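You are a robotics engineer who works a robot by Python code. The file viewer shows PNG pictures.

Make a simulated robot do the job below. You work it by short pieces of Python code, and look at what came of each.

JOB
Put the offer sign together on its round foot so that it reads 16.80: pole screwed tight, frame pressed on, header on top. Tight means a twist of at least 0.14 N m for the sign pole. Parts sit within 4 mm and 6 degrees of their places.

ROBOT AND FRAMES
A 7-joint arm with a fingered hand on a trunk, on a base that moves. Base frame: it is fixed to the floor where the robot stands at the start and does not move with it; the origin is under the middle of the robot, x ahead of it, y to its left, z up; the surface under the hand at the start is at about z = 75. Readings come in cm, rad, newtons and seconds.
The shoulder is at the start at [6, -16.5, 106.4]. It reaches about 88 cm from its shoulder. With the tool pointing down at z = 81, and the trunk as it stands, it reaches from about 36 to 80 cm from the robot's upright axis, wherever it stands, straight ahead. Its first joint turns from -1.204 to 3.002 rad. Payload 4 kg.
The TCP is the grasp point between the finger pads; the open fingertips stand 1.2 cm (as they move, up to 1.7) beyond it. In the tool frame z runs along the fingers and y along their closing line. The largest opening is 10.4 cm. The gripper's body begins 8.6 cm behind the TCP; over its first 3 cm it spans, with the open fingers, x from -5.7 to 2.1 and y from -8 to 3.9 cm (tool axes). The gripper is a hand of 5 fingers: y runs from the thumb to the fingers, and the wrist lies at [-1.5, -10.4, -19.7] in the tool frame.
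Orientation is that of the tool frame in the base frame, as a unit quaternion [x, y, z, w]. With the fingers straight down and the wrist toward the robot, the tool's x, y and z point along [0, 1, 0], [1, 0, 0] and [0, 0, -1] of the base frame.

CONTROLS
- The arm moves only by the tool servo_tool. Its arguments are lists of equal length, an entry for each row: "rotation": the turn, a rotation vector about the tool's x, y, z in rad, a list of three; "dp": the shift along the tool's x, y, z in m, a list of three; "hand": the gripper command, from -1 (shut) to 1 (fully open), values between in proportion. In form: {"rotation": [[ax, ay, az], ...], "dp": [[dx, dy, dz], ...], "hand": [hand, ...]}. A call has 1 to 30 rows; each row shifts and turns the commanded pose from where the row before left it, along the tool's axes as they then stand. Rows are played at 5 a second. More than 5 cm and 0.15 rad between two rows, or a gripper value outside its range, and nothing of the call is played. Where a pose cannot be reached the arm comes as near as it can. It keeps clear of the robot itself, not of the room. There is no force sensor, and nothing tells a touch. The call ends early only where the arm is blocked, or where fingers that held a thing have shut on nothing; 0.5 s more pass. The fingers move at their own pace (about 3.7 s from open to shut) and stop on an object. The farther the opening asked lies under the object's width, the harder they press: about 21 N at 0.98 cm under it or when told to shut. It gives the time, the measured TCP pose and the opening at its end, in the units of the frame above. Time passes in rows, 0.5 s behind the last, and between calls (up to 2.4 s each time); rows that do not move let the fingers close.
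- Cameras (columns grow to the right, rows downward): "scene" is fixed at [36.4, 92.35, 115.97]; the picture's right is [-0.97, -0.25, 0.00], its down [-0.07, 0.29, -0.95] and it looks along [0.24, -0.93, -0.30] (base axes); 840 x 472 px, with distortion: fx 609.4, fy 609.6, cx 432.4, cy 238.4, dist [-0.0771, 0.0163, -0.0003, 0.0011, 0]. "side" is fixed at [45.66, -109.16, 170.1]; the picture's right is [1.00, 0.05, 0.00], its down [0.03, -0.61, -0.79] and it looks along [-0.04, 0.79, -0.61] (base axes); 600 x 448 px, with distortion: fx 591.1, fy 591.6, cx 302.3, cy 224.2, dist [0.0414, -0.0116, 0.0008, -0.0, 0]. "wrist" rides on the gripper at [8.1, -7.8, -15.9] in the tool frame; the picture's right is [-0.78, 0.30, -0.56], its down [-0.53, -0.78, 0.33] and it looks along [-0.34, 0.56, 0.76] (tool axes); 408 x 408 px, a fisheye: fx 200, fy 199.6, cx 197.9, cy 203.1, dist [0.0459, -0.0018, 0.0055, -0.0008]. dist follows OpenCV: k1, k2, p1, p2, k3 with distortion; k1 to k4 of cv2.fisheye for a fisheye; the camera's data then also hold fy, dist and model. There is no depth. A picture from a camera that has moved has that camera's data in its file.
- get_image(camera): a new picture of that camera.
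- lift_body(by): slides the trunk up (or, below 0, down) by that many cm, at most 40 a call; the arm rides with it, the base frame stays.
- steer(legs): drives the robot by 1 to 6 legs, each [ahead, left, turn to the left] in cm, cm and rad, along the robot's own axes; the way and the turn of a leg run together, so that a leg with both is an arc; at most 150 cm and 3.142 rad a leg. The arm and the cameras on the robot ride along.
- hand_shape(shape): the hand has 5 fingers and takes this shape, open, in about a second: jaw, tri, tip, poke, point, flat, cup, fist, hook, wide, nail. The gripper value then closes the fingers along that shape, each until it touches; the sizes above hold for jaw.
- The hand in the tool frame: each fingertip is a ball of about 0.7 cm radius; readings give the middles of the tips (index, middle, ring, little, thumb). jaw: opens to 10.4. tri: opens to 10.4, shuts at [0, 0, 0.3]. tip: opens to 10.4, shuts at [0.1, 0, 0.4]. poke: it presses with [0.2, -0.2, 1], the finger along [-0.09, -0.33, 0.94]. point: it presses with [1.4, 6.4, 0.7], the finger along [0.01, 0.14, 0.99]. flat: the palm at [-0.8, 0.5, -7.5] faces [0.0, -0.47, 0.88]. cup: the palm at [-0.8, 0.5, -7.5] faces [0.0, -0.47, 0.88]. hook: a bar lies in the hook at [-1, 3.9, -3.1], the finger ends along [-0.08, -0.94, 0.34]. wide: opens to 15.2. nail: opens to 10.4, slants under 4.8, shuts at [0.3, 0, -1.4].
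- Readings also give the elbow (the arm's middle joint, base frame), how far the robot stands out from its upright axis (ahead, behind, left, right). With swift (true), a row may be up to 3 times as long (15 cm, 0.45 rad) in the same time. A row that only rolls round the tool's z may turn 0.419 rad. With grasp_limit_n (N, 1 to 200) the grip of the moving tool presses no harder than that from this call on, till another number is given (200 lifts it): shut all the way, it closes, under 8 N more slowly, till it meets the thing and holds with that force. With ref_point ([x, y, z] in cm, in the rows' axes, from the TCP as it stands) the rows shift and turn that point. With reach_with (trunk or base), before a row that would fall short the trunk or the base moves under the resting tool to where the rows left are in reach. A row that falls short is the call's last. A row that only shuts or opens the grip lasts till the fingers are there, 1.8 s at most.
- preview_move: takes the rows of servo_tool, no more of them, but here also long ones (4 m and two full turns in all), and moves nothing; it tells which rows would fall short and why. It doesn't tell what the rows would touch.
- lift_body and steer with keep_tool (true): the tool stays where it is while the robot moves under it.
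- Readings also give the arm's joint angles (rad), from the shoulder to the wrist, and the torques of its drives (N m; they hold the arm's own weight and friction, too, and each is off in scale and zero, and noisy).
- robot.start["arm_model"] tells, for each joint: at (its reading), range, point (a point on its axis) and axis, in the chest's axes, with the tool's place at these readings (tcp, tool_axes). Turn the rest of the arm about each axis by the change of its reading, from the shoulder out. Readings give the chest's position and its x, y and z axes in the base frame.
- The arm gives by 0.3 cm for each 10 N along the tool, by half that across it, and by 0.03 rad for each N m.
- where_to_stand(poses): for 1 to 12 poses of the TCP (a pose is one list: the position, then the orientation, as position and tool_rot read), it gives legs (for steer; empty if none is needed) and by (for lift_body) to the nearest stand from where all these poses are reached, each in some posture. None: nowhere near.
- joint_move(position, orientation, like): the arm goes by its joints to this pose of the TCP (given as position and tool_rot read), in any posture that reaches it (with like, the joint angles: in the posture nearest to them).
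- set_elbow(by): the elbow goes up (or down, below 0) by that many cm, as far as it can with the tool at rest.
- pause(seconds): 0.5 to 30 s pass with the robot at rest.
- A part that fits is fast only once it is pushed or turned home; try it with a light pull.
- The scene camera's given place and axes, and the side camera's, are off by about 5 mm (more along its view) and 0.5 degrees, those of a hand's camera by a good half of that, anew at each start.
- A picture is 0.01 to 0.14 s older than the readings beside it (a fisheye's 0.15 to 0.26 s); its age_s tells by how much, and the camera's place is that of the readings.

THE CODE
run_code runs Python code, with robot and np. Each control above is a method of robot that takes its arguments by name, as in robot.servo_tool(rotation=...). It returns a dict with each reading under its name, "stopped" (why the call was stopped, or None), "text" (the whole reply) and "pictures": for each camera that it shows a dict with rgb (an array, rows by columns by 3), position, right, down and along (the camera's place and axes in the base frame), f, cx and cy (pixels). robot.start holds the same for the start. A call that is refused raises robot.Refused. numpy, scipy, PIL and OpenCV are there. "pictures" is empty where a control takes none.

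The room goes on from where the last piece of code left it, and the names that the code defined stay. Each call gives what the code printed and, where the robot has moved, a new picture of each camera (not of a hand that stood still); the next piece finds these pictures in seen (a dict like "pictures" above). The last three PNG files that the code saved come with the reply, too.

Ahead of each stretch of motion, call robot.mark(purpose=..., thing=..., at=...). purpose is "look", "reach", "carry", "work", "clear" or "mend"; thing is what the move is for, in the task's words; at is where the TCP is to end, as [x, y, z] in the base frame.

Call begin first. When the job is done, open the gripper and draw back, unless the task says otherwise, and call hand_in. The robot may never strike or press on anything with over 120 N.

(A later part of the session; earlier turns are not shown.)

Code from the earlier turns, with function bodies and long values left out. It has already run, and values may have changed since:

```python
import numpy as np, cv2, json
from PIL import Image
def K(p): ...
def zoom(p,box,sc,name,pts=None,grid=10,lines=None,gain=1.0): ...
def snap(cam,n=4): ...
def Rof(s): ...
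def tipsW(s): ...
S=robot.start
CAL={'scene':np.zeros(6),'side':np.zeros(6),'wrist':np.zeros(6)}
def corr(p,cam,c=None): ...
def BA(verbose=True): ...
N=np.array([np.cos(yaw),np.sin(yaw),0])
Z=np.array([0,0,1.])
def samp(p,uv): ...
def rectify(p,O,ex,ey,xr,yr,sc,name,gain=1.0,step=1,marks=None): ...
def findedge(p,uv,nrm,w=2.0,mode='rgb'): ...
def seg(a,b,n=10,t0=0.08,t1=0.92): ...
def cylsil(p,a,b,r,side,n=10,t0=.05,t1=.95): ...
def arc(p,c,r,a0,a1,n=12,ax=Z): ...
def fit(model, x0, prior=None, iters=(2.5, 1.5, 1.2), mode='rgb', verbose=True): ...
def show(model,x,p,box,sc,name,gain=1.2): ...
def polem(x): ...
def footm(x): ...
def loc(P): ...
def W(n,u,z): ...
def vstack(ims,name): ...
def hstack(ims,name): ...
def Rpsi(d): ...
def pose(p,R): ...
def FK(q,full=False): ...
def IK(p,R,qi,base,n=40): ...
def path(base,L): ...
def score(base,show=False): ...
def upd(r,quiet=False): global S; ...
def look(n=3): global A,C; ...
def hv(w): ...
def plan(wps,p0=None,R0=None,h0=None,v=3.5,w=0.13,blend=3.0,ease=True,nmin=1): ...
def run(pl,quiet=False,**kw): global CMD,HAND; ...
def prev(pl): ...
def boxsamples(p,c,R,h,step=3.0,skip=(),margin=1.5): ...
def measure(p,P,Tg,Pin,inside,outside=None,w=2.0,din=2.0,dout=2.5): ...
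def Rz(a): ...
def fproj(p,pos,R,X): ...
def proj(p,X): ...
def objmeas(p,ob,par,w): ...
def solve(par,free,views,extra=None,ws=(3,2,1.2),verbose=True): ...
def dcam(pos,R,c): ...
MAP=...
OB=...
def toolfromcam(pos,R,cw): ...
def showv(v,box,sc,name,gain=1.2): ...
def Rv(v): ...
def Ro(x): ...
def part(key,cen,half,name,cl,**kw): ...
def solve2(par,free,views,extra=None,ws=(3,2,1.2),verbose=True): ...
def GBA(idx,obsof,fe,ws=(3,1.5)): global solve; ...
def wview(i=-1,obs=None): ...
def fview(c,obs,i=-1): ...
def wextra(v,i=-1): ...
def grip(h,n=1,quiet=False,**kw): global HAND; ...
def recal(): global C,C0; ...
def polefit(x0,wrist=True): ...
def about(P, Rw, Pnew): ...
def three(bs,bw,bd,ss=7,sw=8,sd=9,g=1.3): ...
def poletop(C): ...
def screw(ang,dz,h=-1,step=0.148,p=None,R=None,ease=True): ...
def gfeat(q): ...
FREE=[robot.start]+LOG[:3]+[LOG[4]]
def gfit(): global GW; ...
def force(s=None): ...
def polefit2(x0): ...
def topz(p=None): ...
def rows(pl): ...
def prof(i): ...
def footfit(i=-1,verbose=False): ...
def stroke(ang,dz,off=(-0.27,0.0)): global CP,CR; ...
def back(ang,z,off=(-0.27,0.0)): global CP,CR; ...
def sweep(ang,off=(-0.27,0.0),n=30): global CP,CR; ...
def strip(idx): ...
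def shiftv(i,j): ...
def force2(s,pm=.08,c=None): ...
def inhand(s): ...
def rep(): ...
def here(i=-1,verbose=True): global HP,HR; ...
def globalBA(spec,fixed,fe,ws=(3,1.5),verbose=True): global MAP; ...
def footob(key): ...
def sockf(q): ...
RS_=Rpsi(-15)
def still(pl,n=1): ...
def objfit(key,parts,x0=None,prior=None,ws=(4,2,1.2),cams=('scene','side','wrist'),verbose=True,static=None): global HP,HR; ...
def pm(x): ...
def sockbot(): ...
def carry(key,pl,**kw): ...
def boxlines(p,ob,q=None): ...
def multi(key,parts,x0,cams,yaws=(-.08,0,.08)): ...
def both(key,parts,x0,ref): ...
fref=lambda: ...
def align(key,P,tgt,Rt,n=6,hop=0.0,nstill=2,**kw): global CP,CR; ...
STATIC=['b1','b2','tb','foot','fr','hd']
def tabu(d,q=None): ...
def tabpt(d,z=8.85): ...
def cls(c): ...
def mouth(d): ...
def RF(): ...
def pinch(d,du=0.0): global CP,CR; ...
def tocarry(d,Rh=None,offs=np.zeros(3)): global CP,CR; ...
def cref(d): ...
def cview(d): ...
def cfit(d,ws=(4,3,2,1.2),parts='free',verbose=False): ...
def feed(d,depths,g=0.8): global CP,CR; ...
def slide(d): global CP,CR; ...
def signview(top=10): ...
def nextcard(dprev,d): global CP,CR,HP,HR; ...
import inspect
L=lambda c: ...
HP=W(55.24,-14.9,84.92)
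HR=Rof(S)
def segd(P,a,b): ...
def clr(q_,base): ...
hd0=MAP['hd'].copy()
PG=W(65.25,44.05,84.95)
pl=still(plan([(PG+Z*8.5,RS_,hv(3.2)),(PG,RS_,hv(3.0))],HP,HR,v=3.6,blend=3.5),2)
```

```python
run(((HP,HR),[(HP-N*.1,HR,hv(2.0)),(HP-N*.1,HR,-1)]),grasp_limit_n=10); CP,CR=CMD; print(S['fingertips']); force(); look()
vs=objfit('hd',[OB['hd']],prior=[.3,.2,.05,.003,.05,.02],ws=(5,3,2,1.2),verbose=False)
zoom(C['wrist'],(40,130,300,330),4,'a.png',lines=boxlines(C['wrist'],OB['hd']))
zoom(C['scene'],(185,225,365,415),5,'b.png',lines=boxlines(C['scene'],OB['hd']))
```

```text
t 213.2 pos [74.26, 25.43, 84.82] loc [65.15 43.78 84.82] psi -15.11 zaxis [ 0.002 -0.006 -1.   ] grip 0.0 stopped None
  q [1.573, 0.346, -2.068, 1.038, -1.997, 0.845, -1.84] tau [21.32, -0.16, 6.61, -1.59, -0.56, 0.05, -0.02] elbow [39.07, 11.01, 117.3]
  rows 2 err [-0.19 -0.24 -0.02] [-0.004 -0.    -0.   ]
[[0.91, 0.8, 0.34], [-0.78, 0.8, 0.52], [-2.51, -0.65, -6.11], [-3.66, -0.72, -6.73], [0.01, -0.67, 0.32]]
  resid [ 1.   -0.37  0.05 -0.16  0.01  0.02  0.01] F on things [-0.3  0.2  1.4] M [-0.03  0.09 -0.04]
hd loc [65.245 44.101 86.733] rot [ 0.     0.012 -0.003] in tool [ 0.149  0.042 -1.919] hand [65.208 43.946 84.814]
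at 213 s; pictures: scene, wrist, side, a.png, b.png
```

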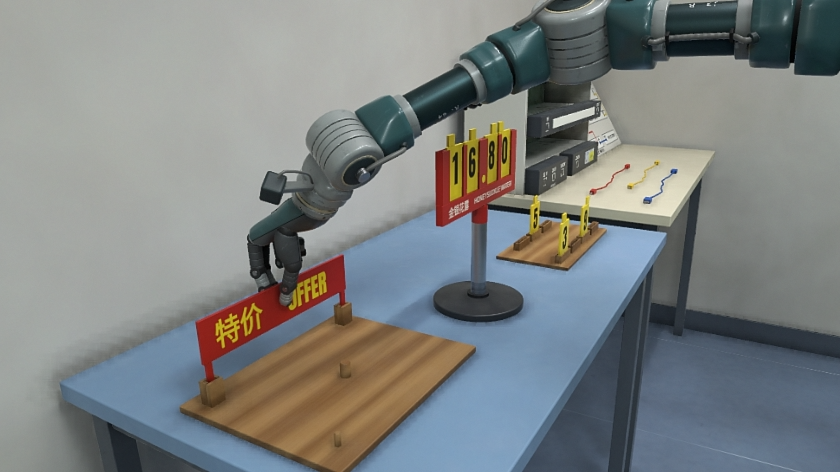

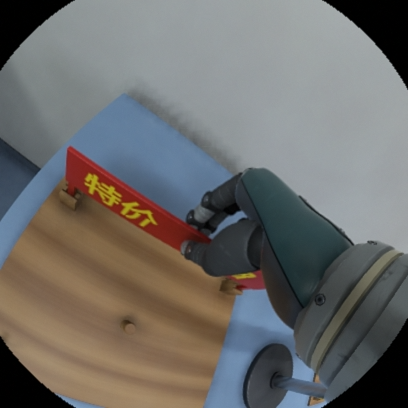

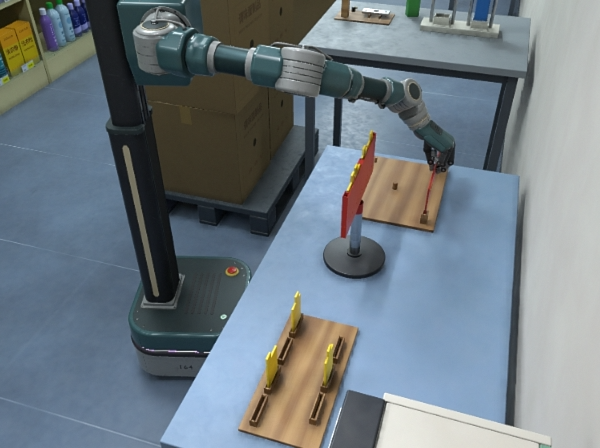

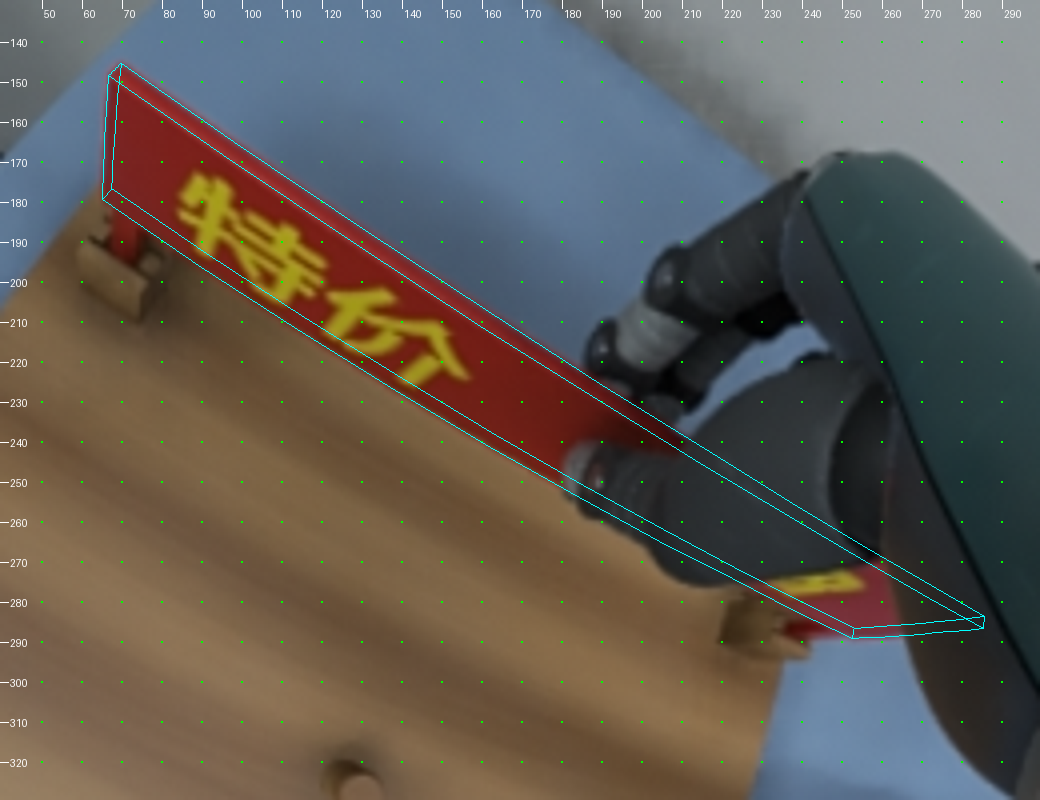

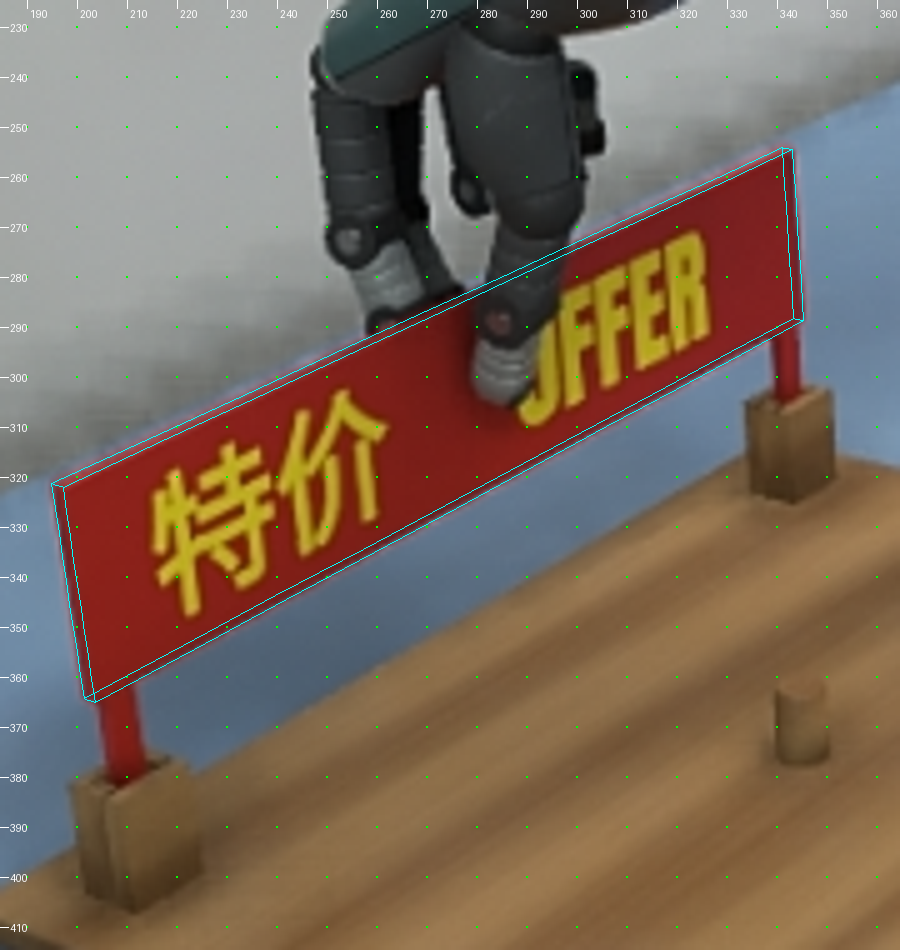

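```python
STATIC=[k for k in STATIC if k!='hd']
ph=HR.T@(MAP['hd'][:3]-HP); Rh=Rz(MAP['fr'][5])@RS_
pe=MAP['fr'][:3]+Z*(10.7+1.3)-Rh@ph
robot.mark(purpose='carry',thing='header',at=[float(a) for a in pe-Z*4.3])
first=[(HP+Z*z,HR,-1) for z in(.25,.75,1.5,2.5,3.7)]; le=loc(pe)
pl2=plan([(HP+Z*12,HR,-1),(W(58.5,20,114.3),Rh,-1),(W(le[0],le[1],115.0),Rh,-1),(pe,Rh,-1)],first[-1][0],HR,v=3.2,blend=4.0)
pl=still(((HP,HR),first+pl2[1]),2); print(len(pl[1])); prev(pl)
carry('hd',pl); CP,CR=CMD; print(S['fingertips']); force()
vs=multi('hd',[OB['hd']],MAP['hd'].copy(),('scene','side','wrist'))
zoom(C['wrist'],(40,130,300,330),4,'a.png',lines=boxlines(C['wrist'],OB['hd']))
zoom(C['scene'],(415,40,540,180),8,'b.png',lines=boxlines(C['scene'],OB['hd']))
zoom(C['side'],(320,70,410,220),7,'c.png',lines=boxlines(C['side'],OB['hd']))
```

```text
25
every row is in reach
fingertips at the last pose, as now bent (base frame): [[53.7, -0.1, 112.2], [53.1, -1.8, 112.2], [51.3, -3.0, 118.7], [51.1, -4.1, 119.3], [52.0, -0.6, 112.3]]
t 218.4 pos [52.67, -0.8, 112.55] loc [ 51.08  12.86 112.55] psi -14.70 zaxis [-0.002 -0.001 -1.   ] grip 0.0 stopped None
  q [2.285, 1.351, -1.962, 1.843, -1.785, 1.351, -2.391] tau [9.27, -8.5, 8.94, -0.96, -0.47, -0.27, -0.08] elbow [14.05, -12.33, 124.12]
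  rows 25 err [-0.07 -0.04  0.07] [-0.001  0.002  0.   ]
[[0.91, 0.8, 0.34], [-0.78, 0.8, 0.52], [-2.51, -0.47, -6.62], [-3.67, -0.48, -7.07], [0.09, -0.66, 0.29]]
  resid [ 0.32  0.02  0.39 -0.34  0.08  0.07 -0.05] F on things [-0.4 -0.6  1.3] M [0.14 0.16 0.11]
hd loc [ 51.145  12.978 114.355] rot [ 0.03   0.017 -0.03 ] in tool [ 0.132  0.044 -1.822] hand [ 51.103  12.842 112.534]
hd loc [ 51.145  12.978 114.355] rot [ 0.03   0.017 -0.03 ] in tool [ 0.132  0.044 -1.822] hand [ 51.103  12.842 112.534]
hd loc [ 51.145  12.978 114.355] rot [ 0.03   0.017 -0.03 ] in tool [ 0.132  0.044 -1.822] hand [ 51.103  12.842 112.534]
best ('scene', 'side', 'wrist') 334 [ 51.145  12.978 114.355] [ 0.03   0.017 -0.03 ]
at 218 s; pictures: scene, wrist, side, a.png, b.png, c.png
```

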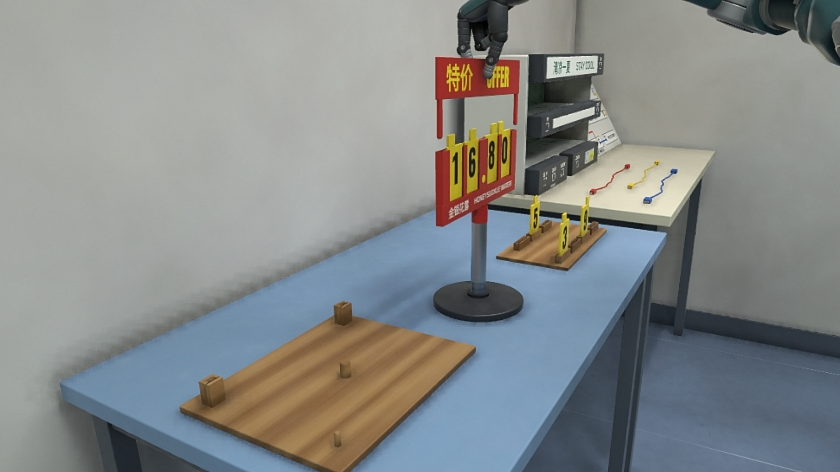

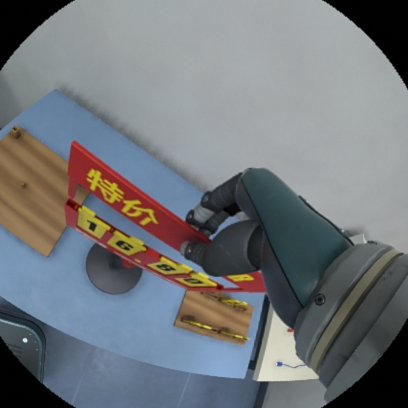

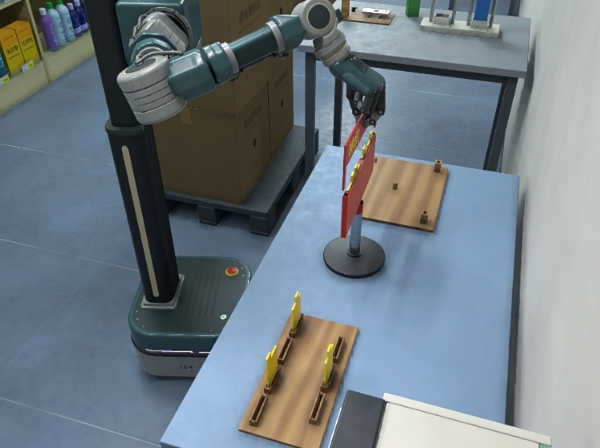

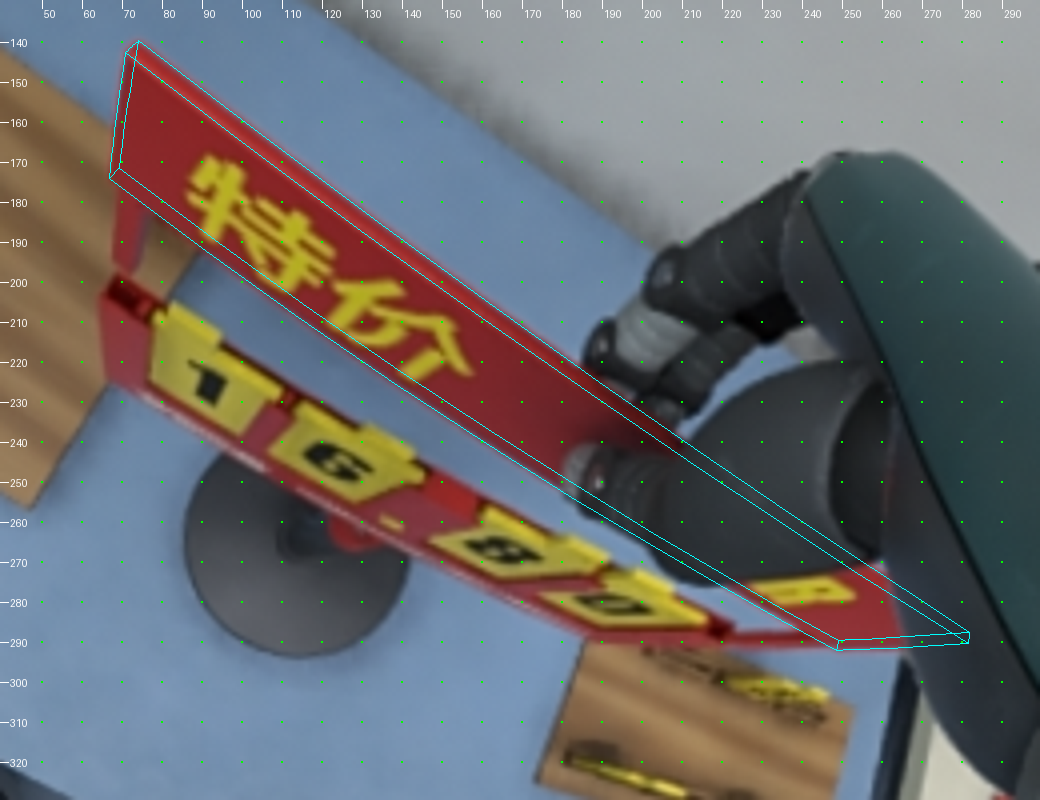

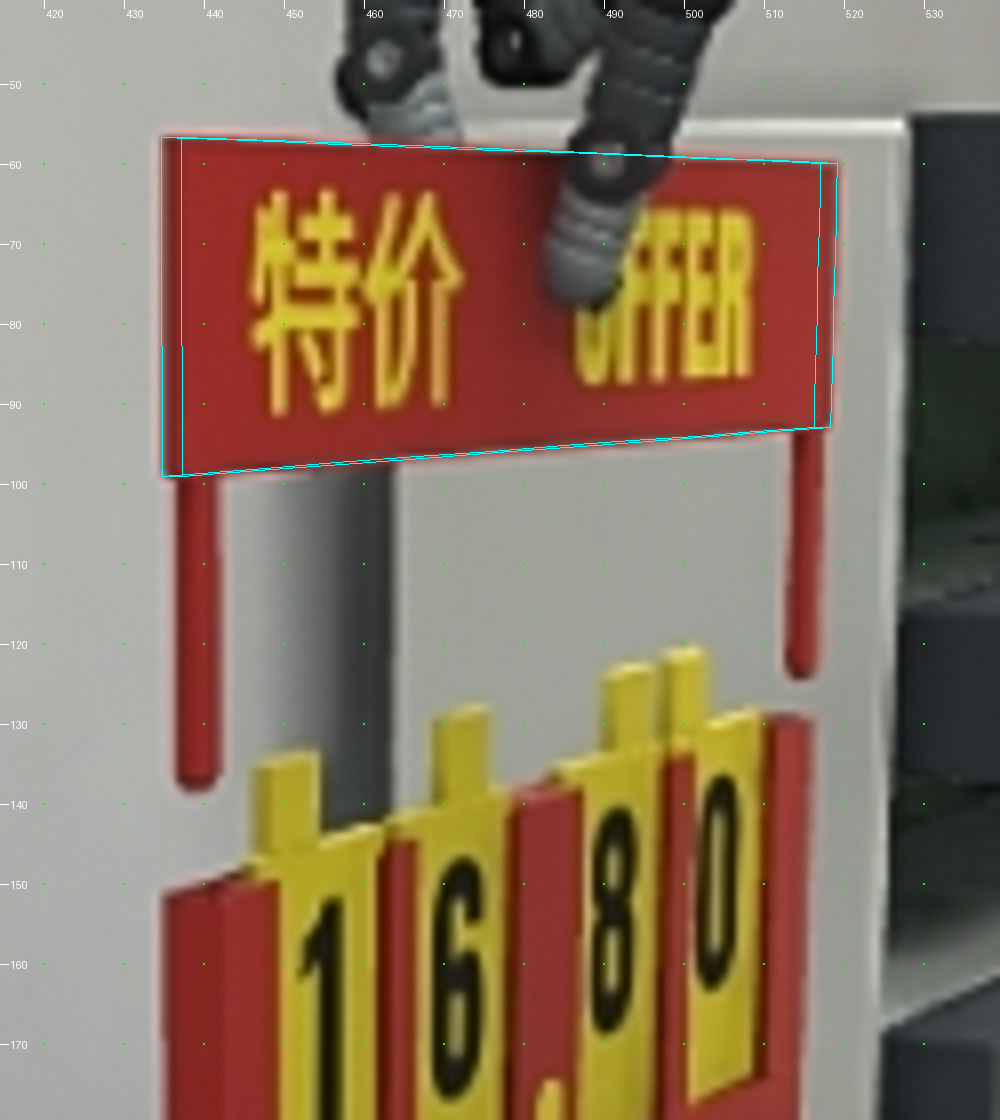

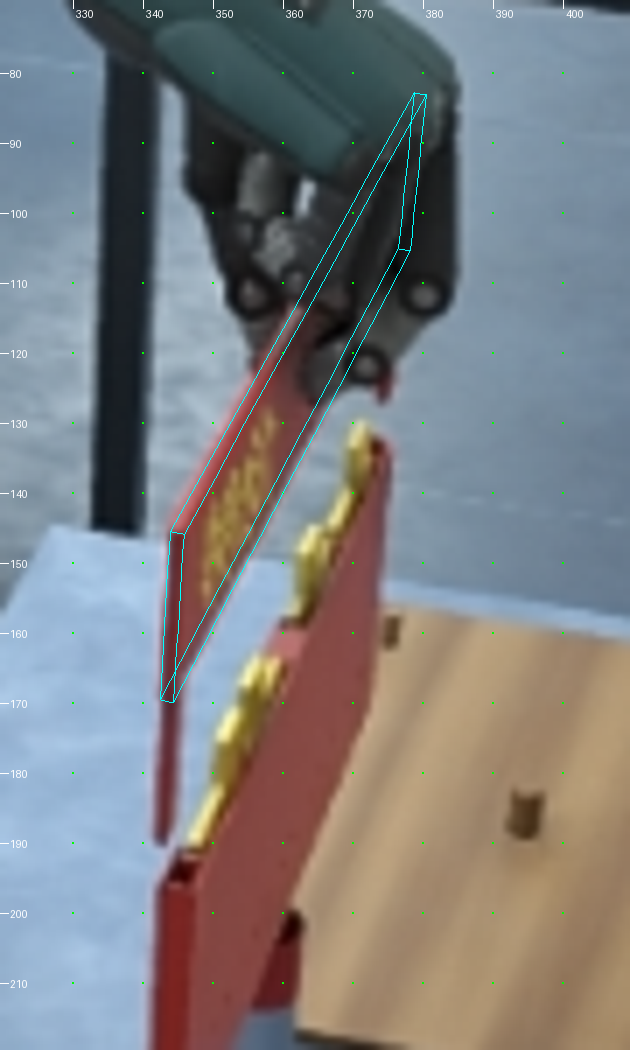

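```python
MAP['leg']=np.array([12.77,0.4,10.7,0.19])
LEGS=[part('hd',(lambda q,s=s:[0,s*q['leg'][0],-(q['leg'][2]+5.6)/2]),(lambda q:[q['leg'][3],q['leg'][1],(q['leg'][2]-5.6)/2]),'leg%d'%s,'red',din=1.0,skip=((2,1),),step=2.0) for s in(1,-1)]
PH=[OB['hd']]+LEGS
st=[OB[k] for k in STATIC]
v=wview(-1,st+PH); vs=[v]+[fview(c,PH+[OB['fr']]) for c in('scene','side')]
q=solve(dict(MAP),{'v':None,'hd':[1,1,1,.1,.1,.1],'leg':[.1,.1,.3,.03],'fr':[.1,.1,.05,.003,.005,.01]},vs,wextra(v),(2,1.5,1.2),False)
print('leg',q['leg'],'hd',loc(q['hd'][:3]),q['hd'][3:],'fr',loc(q['fr'][:3]),q['fr'][3:],'old',loc(MAP['fr'][:3]),MAP['fr'][3:]); print(q['_sd'],[(len(v['r']),v['r'].std().round(2)) for v in vs])
MAP['leg']=q['leg']; MAP['hd']=q['hd']; FRq=q['fr'].copy()
def tip(s): return MAP['hd'][:3]+Ro(MAP['hd'])@np.array([0,s*MAP['leg'][0],-MAP['leg'][2]])
def hole(s): return MAP['fr'][:3]+Ro(MAP['fr'])@np.array([0,s*MAP['leg'][0],0])
def href(): return [loc(tip(s)-hole(s)).round(2) for s in(1,-1)]
print(href())
def holelines(p):
    out=[]
    for s in(1,-1):
        P=np.array([hole(s)+Ro(MAP['fr'])@np.array([a*.45,b*.62,0]) for a,b in((1,1),(1,-1),(-1,-1),(-1,1),(1,1))]); out.append(proj(p,P))
    return out
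print(type(boxlines(C['wrist'],OB['hd'])[0]),np.array(boxlines(C['wrist'],OB['hd'])[0]).shape); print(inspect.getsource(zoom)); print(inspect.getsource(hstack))
```

```text
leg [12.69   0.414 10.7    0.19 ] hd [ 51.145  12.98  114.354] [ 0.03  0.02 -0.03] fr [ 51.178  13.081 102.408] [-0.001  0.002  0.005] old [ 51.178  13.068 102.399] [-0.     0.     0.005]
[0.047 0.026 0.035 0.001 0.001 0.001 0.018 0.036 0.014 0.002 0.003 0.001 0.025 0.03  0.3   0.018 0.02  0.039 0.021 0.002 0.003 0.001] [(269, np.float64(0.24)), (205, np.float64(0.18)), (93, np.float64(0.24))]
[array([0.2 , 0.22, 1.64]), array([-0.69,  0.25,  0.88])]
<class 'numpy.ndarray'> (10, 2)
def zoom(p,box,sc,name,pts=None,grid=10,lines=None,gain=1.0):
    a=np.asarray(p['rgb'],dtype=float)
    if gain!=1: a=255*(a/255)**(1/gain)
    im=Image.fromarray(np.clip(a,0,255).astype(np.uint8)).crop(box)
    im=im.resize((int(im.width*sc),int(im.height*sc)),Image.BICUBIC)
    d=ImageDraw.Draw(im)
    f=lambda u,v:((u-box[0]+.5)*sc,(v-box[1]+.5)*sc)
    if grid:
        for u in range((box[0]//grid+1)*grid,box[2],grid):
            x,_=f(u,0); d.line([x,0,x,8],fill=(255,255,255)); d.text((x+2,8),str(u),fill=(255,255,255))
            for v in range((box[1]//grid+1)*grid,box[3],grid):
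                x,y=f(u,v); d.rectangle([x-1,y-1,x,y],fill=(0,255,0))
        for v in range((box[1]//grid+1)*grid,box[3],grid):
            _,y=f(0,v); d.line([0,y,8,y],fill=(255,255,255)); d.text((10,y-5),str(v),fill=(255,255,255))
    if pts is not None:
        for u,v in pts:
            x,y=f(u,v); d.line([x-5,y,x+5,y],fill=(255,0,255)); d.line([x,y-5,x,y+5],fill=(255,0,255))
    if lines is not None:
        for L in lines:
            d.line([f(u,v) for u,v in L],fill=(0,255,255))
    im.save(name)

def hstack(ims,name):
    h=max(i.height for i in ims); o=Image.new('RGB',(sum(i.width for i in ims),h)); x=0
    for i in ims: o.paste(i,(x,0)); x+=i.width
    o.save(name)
at 218 s; pictures: none, as the robot has not moved
```

```python
HP,HR=toolfromcam(*v['cam'](q),CAL['wrist']); C['wrist']=v['pp']
def hview(lines=True):
    for c,nm,(w,h),sc in(('scene','a.png',(16,30),16),('side','b.png',(14,24),18),('wrist','c.png',(20,24),14)):
        ims=[]
        for s in(1,-1):
            u,v=proj(C[c],hole(s)+Z*1.5)[0].round().astype(int)
            zoom(C[c],(u-w,v-h,u+w,v+h),sc,nm,lines=(sum([boxlines(C[c],o) for o in PH],[])+holelines(C[c])) if lines else None,gain=1.2); ims.append(Image.open(nm).copy())
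        hstack(ims,nm)
hview()
```

```text
at 218 s; pictures: a.png, b.png, c.png
```

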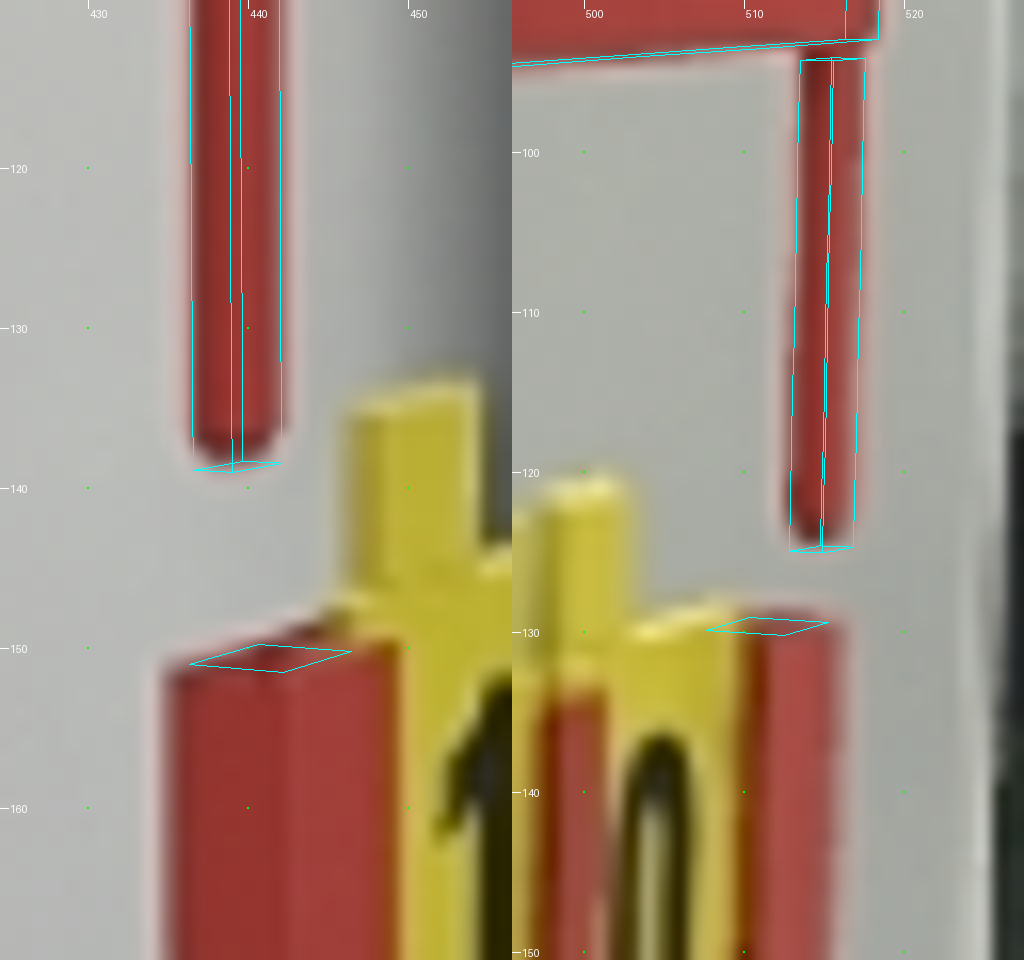

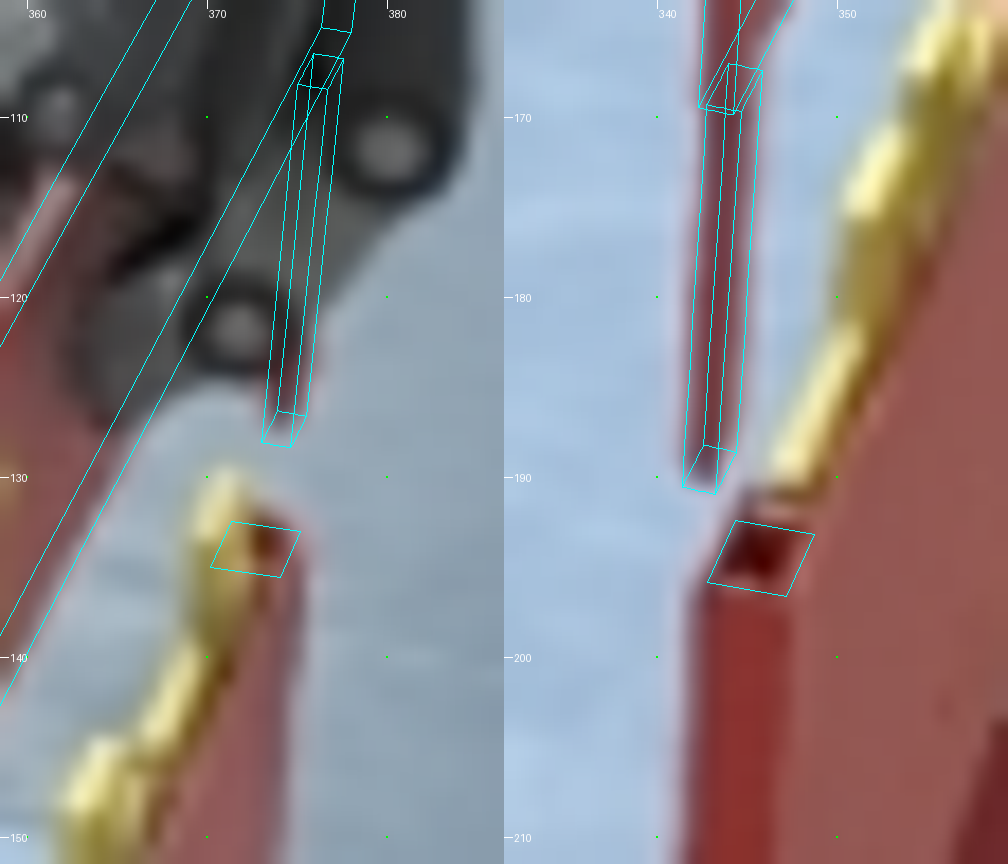

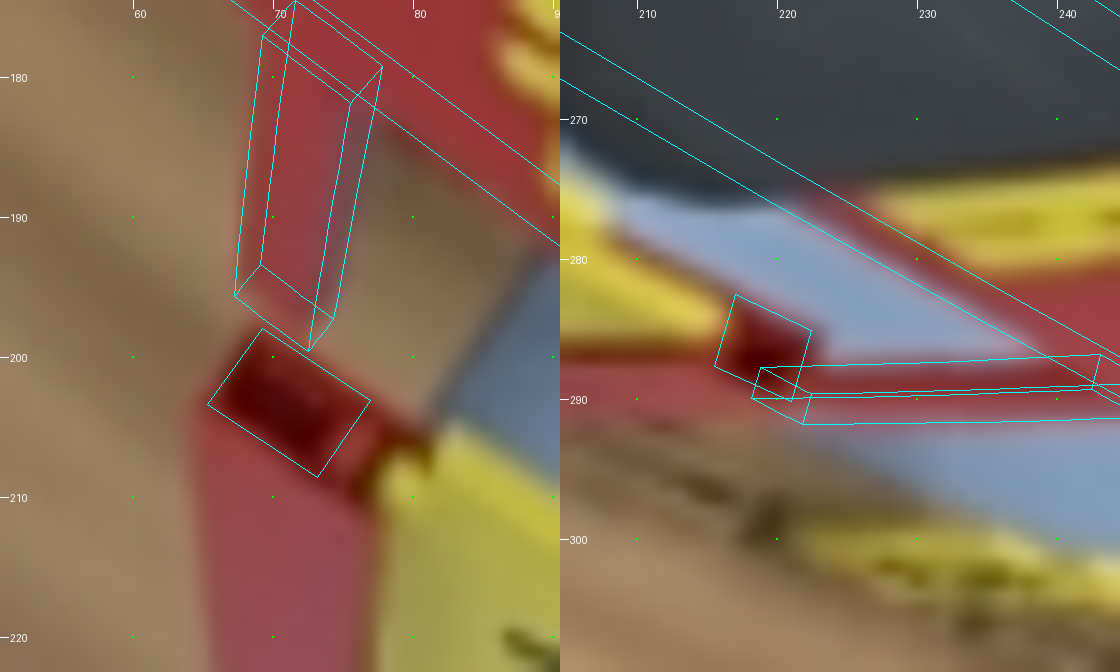

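```python
def tmid(): return (tip(1)+tip(-1))/2
def hfit(parts=None,ws=(4,2.5,1.5,1.2)):
    parts=PH if parts is None else parts
    vs=[fview(c,parts) for c in('scene','side')]
    qf=solve(dict(MAP),{'hd':[.5,.5,.5,.05,.05,.05]},vs,None,ws,False); MAP['hd']=qf['hd']; print('fixed',href(),qf['hd'][3:],loc(qf['hd'][:3]-MAP['fr'][:3]))
    vs=objfit('hd',parts,prior=[.5,.5,.5,.05,.05,.05],ws=ws,verbose=False); print('joint',href(),[(len(v['r']),v['r'].std().round(2)) for v in vs]); return qf['hd']
align('hd',tmid(),MAP['fr'][:3]+Z*.45,RF(),n=4,nstill=2); print(S['fingertips']); FREE.append(S); gfit(); xf=hfit(); hview()
```

```text
t 219.7 pos [52.63, -0.88, 111.78] loc [ 51.06  12.77 111.78] psi -12.74 zaxis [ 0.008 -0.032 -1.   ] grip 0.0 stopped None
  q [2.272, 1.361, -1.965, 1.866, -1.813, 1.328, -2.416] tau [8.94, -8.42, 8.87, -0.78, -0.54, -0.31, -0.06] elbow [13.8, -12.47, 123.27]
  rows 6 err [-0.13 -0.07  0.04] [ 0.004  0.005 -0.003]
[[0.91, 0.8, 0.34], [-0.78, 0.8, 0.52], [-2.51, -0.47, -6.62], [-3.67, -0.48, -7.07], [0.09, -0.66, 0.29]]
fixed [array([0.09, 0.01, 0.38]), array([-0.71,  0.02,  0.63])] [-0.01   0.024 -0.026] [-0.053  0.12  11.201]
hd loc [ 51.172  13.088 113.603] rot [-0.01   0.025 -0.027] in tool [ 0.179  0.114 -1.843] hand [ 51.098  12.85  111.764]
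joint [array([ 0.14, -0.09,  0.38]), array([-0.68, -0.08,  0.64])] [(283, np.float64(0.26)), (134, np.float64(0.13)), (48, np.float64(0.21))]
at 220 s; pictures: scene, wrist, side, a.png, b.png, c.png
```

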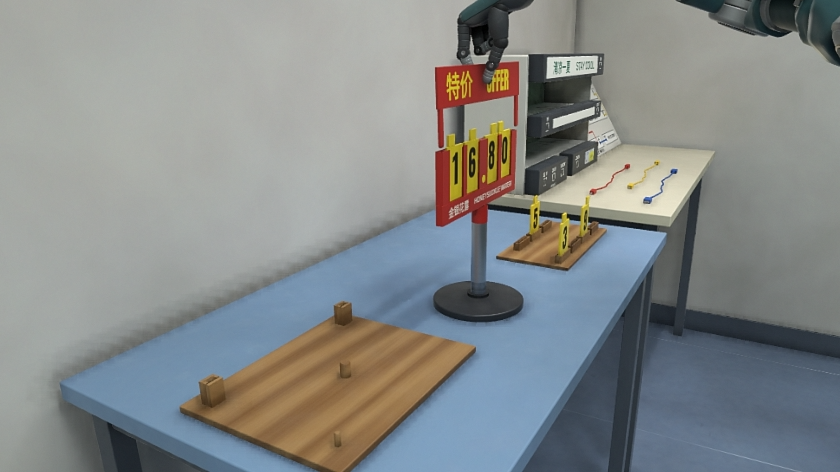

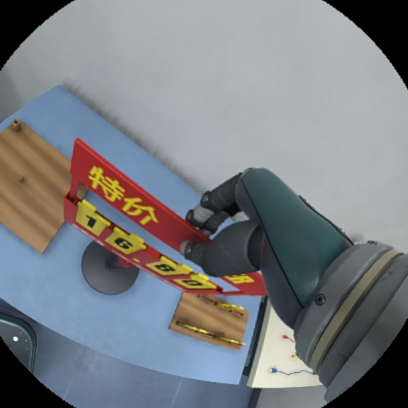

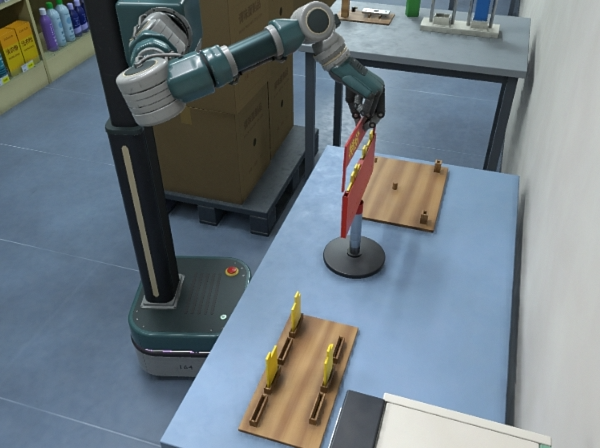

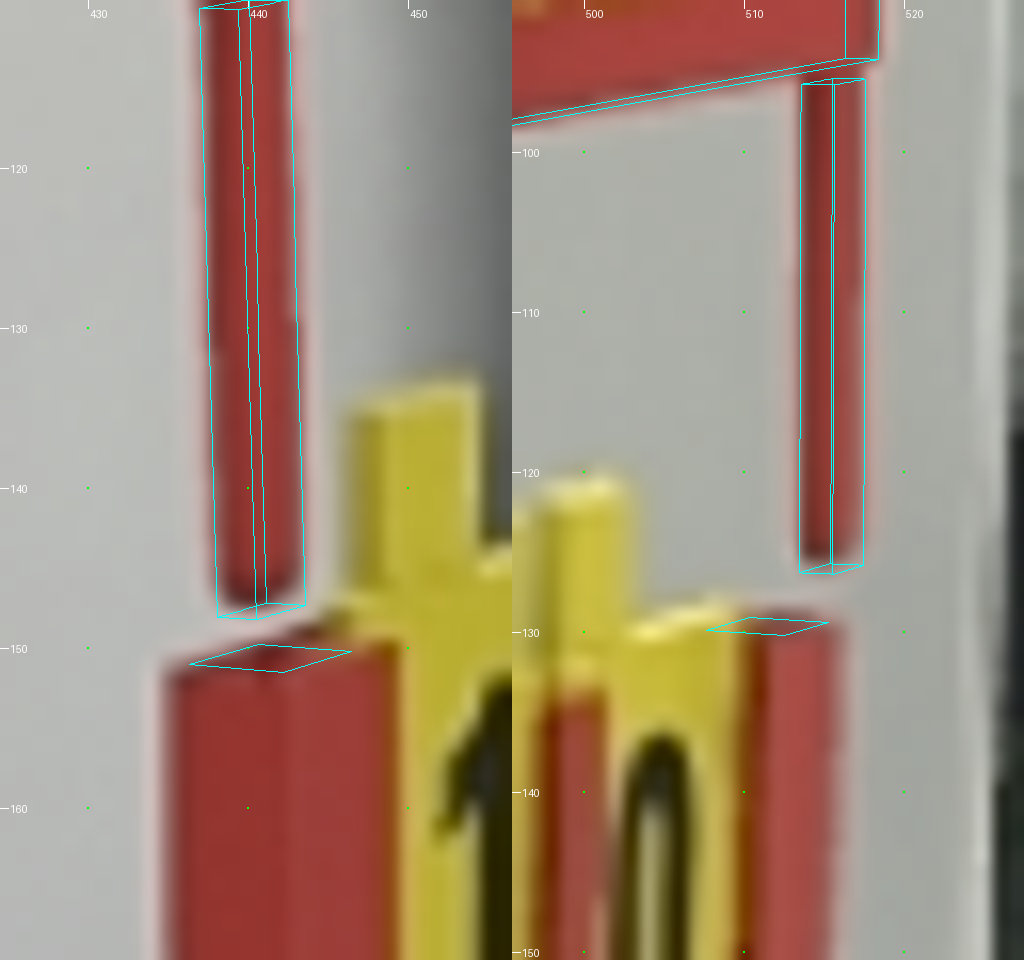

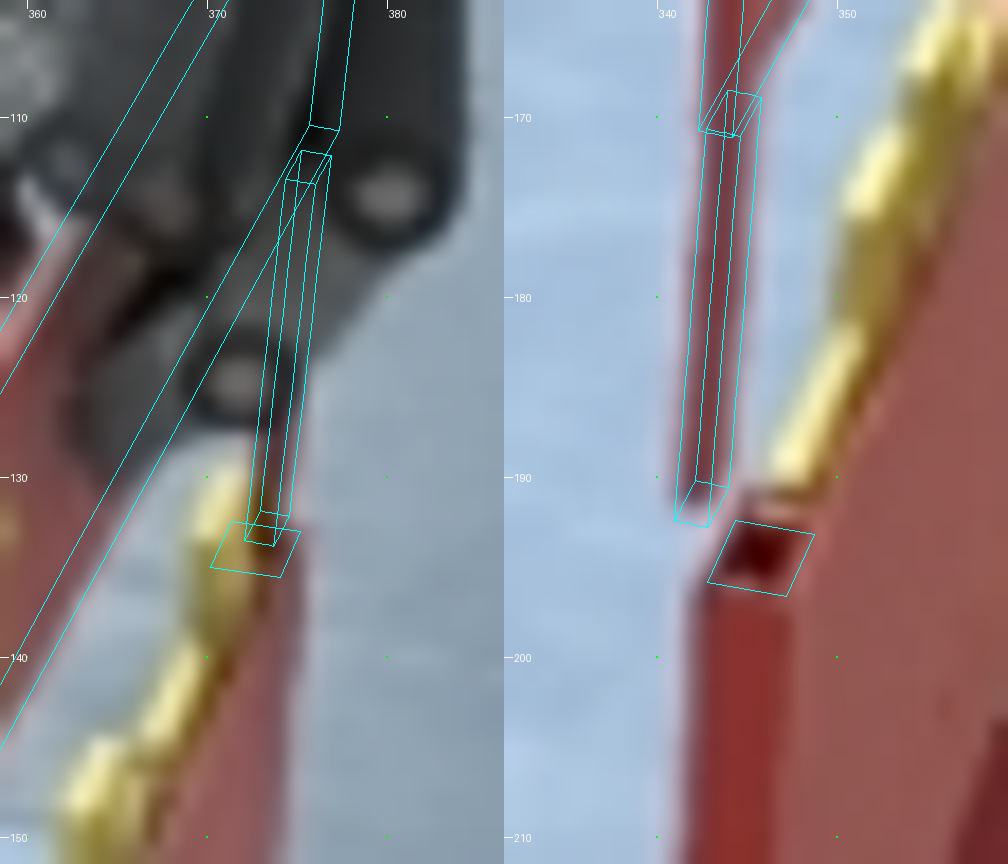

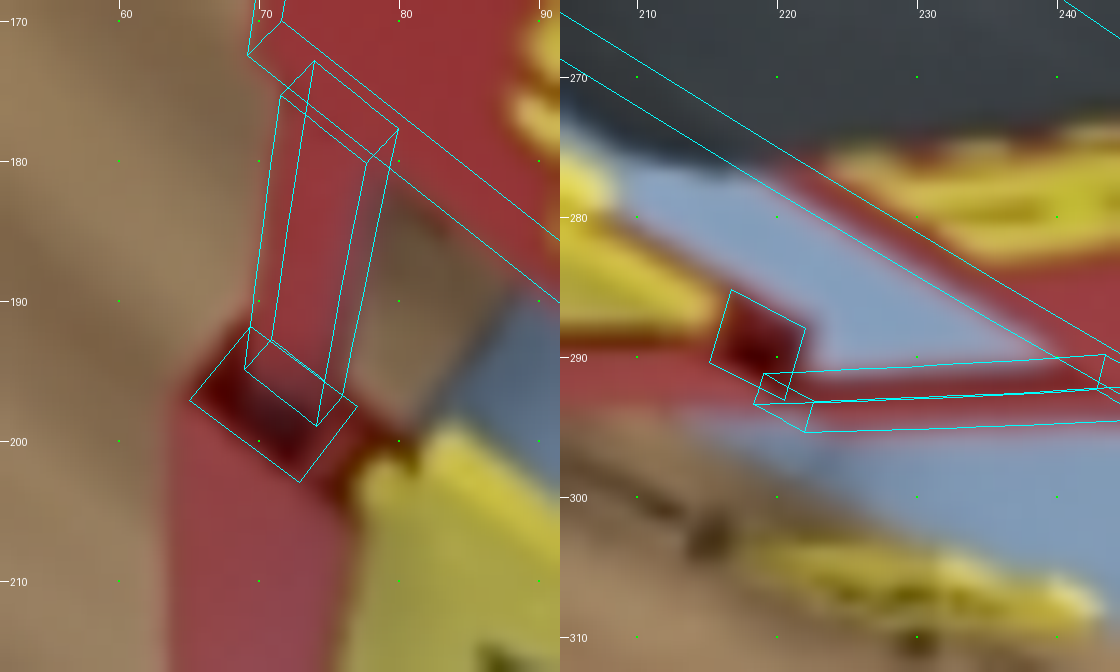

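```python
MAP['hd']=(MAP['hd']+xf)/2
P=tip(1); d0=P-hole(1); seq=[]
for lat,z,roll,yaw in((.3,.2,-.005,0),(0,-.1,-.012,0),(0,-.4,-.021,.003),(0,-.55,-.026,.012),(0,-.58,-.027,.025),(0,-.58,-.027,.032)):
    p,R=about(P,Rz(yaw)@Rv(N*roll),hole(1)+d0*np.array([lat,lat,0])+Z*z); seq.append((p,R,-1))
carry('hd',still(((HP,HR),seq),2)); CP,CR=CMD; print(S['fingertips']); force(); print('pred',href())
LEGU=[part('hd',(lambda q,s=s:[0,s*q['leg'][0],-7.6]),(lambda q:[q['leg'][3],q['leg'][1],2.0]),'legu%d'%s,'red',din=1.0,skip=((2,1),(2,-1)),step=2.0) for s in(1,-1)]
xf=hfit([OB['hd']]+LEGU); hview()
```

```text
t 221.4 pos [53.09, -0.66, 111.19] loc [ 51.45  13.1  111.19] psi -11.10 zaxis [ 0.004 -0.061 -0.998] grip 0.0 stopped None
  q [2.255, 1.347, -1.97, 1.866, -1.829, 1.314, -2.435] tau [9.62, -7.56, 8.85, -0.41, -0.61, -0.31, 0.0] elbow [14.47, -12.27, 123.35]
  rows 8 err [ 0.05 -0.05  0.04] [-0.002 -0.    -0.006]
[[0.91, 0.8, 0.34], [-0.92, 0.71, 0.43], [-2.51, -0.47, -6.62], [-3.67, -0.48, -7.07], [0.09, -0.66, 0.29]]
  resid [ 0.53  0.51  0.22  0.21 -0.1   0.03 -0.01] F on things [-1.5 -0.4  0.5] M [ 0.   -0.26  0.02]
pred [array([ 0.15, -0.06, -0.57]), array([-0.01, -0.04,  0.43])]
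fixed [array([ 0.03, -0.02, -0.51]), array([0.06, 0.  , 0.46])] [-0.039  0.024  0.006] [ 0.301  0.409 10.664]
hd loc [ 51.53   13.391 113.065] rot [-0.039  0.027  0.005] in tool [ 0.179  0.11  -1.852] hand [ 51.473  13.096 111.226]
joint [array([ 0.07, -0.11, -0.51]), array([ 0.07, -0.09,  0.47])] [(282, np.float64(0.26)), (117, np.float64(0.16)), (38, np.float64(0.21))]
at 221 s; pictures: scene, wrist, side, a.png, b.png, c.png
```

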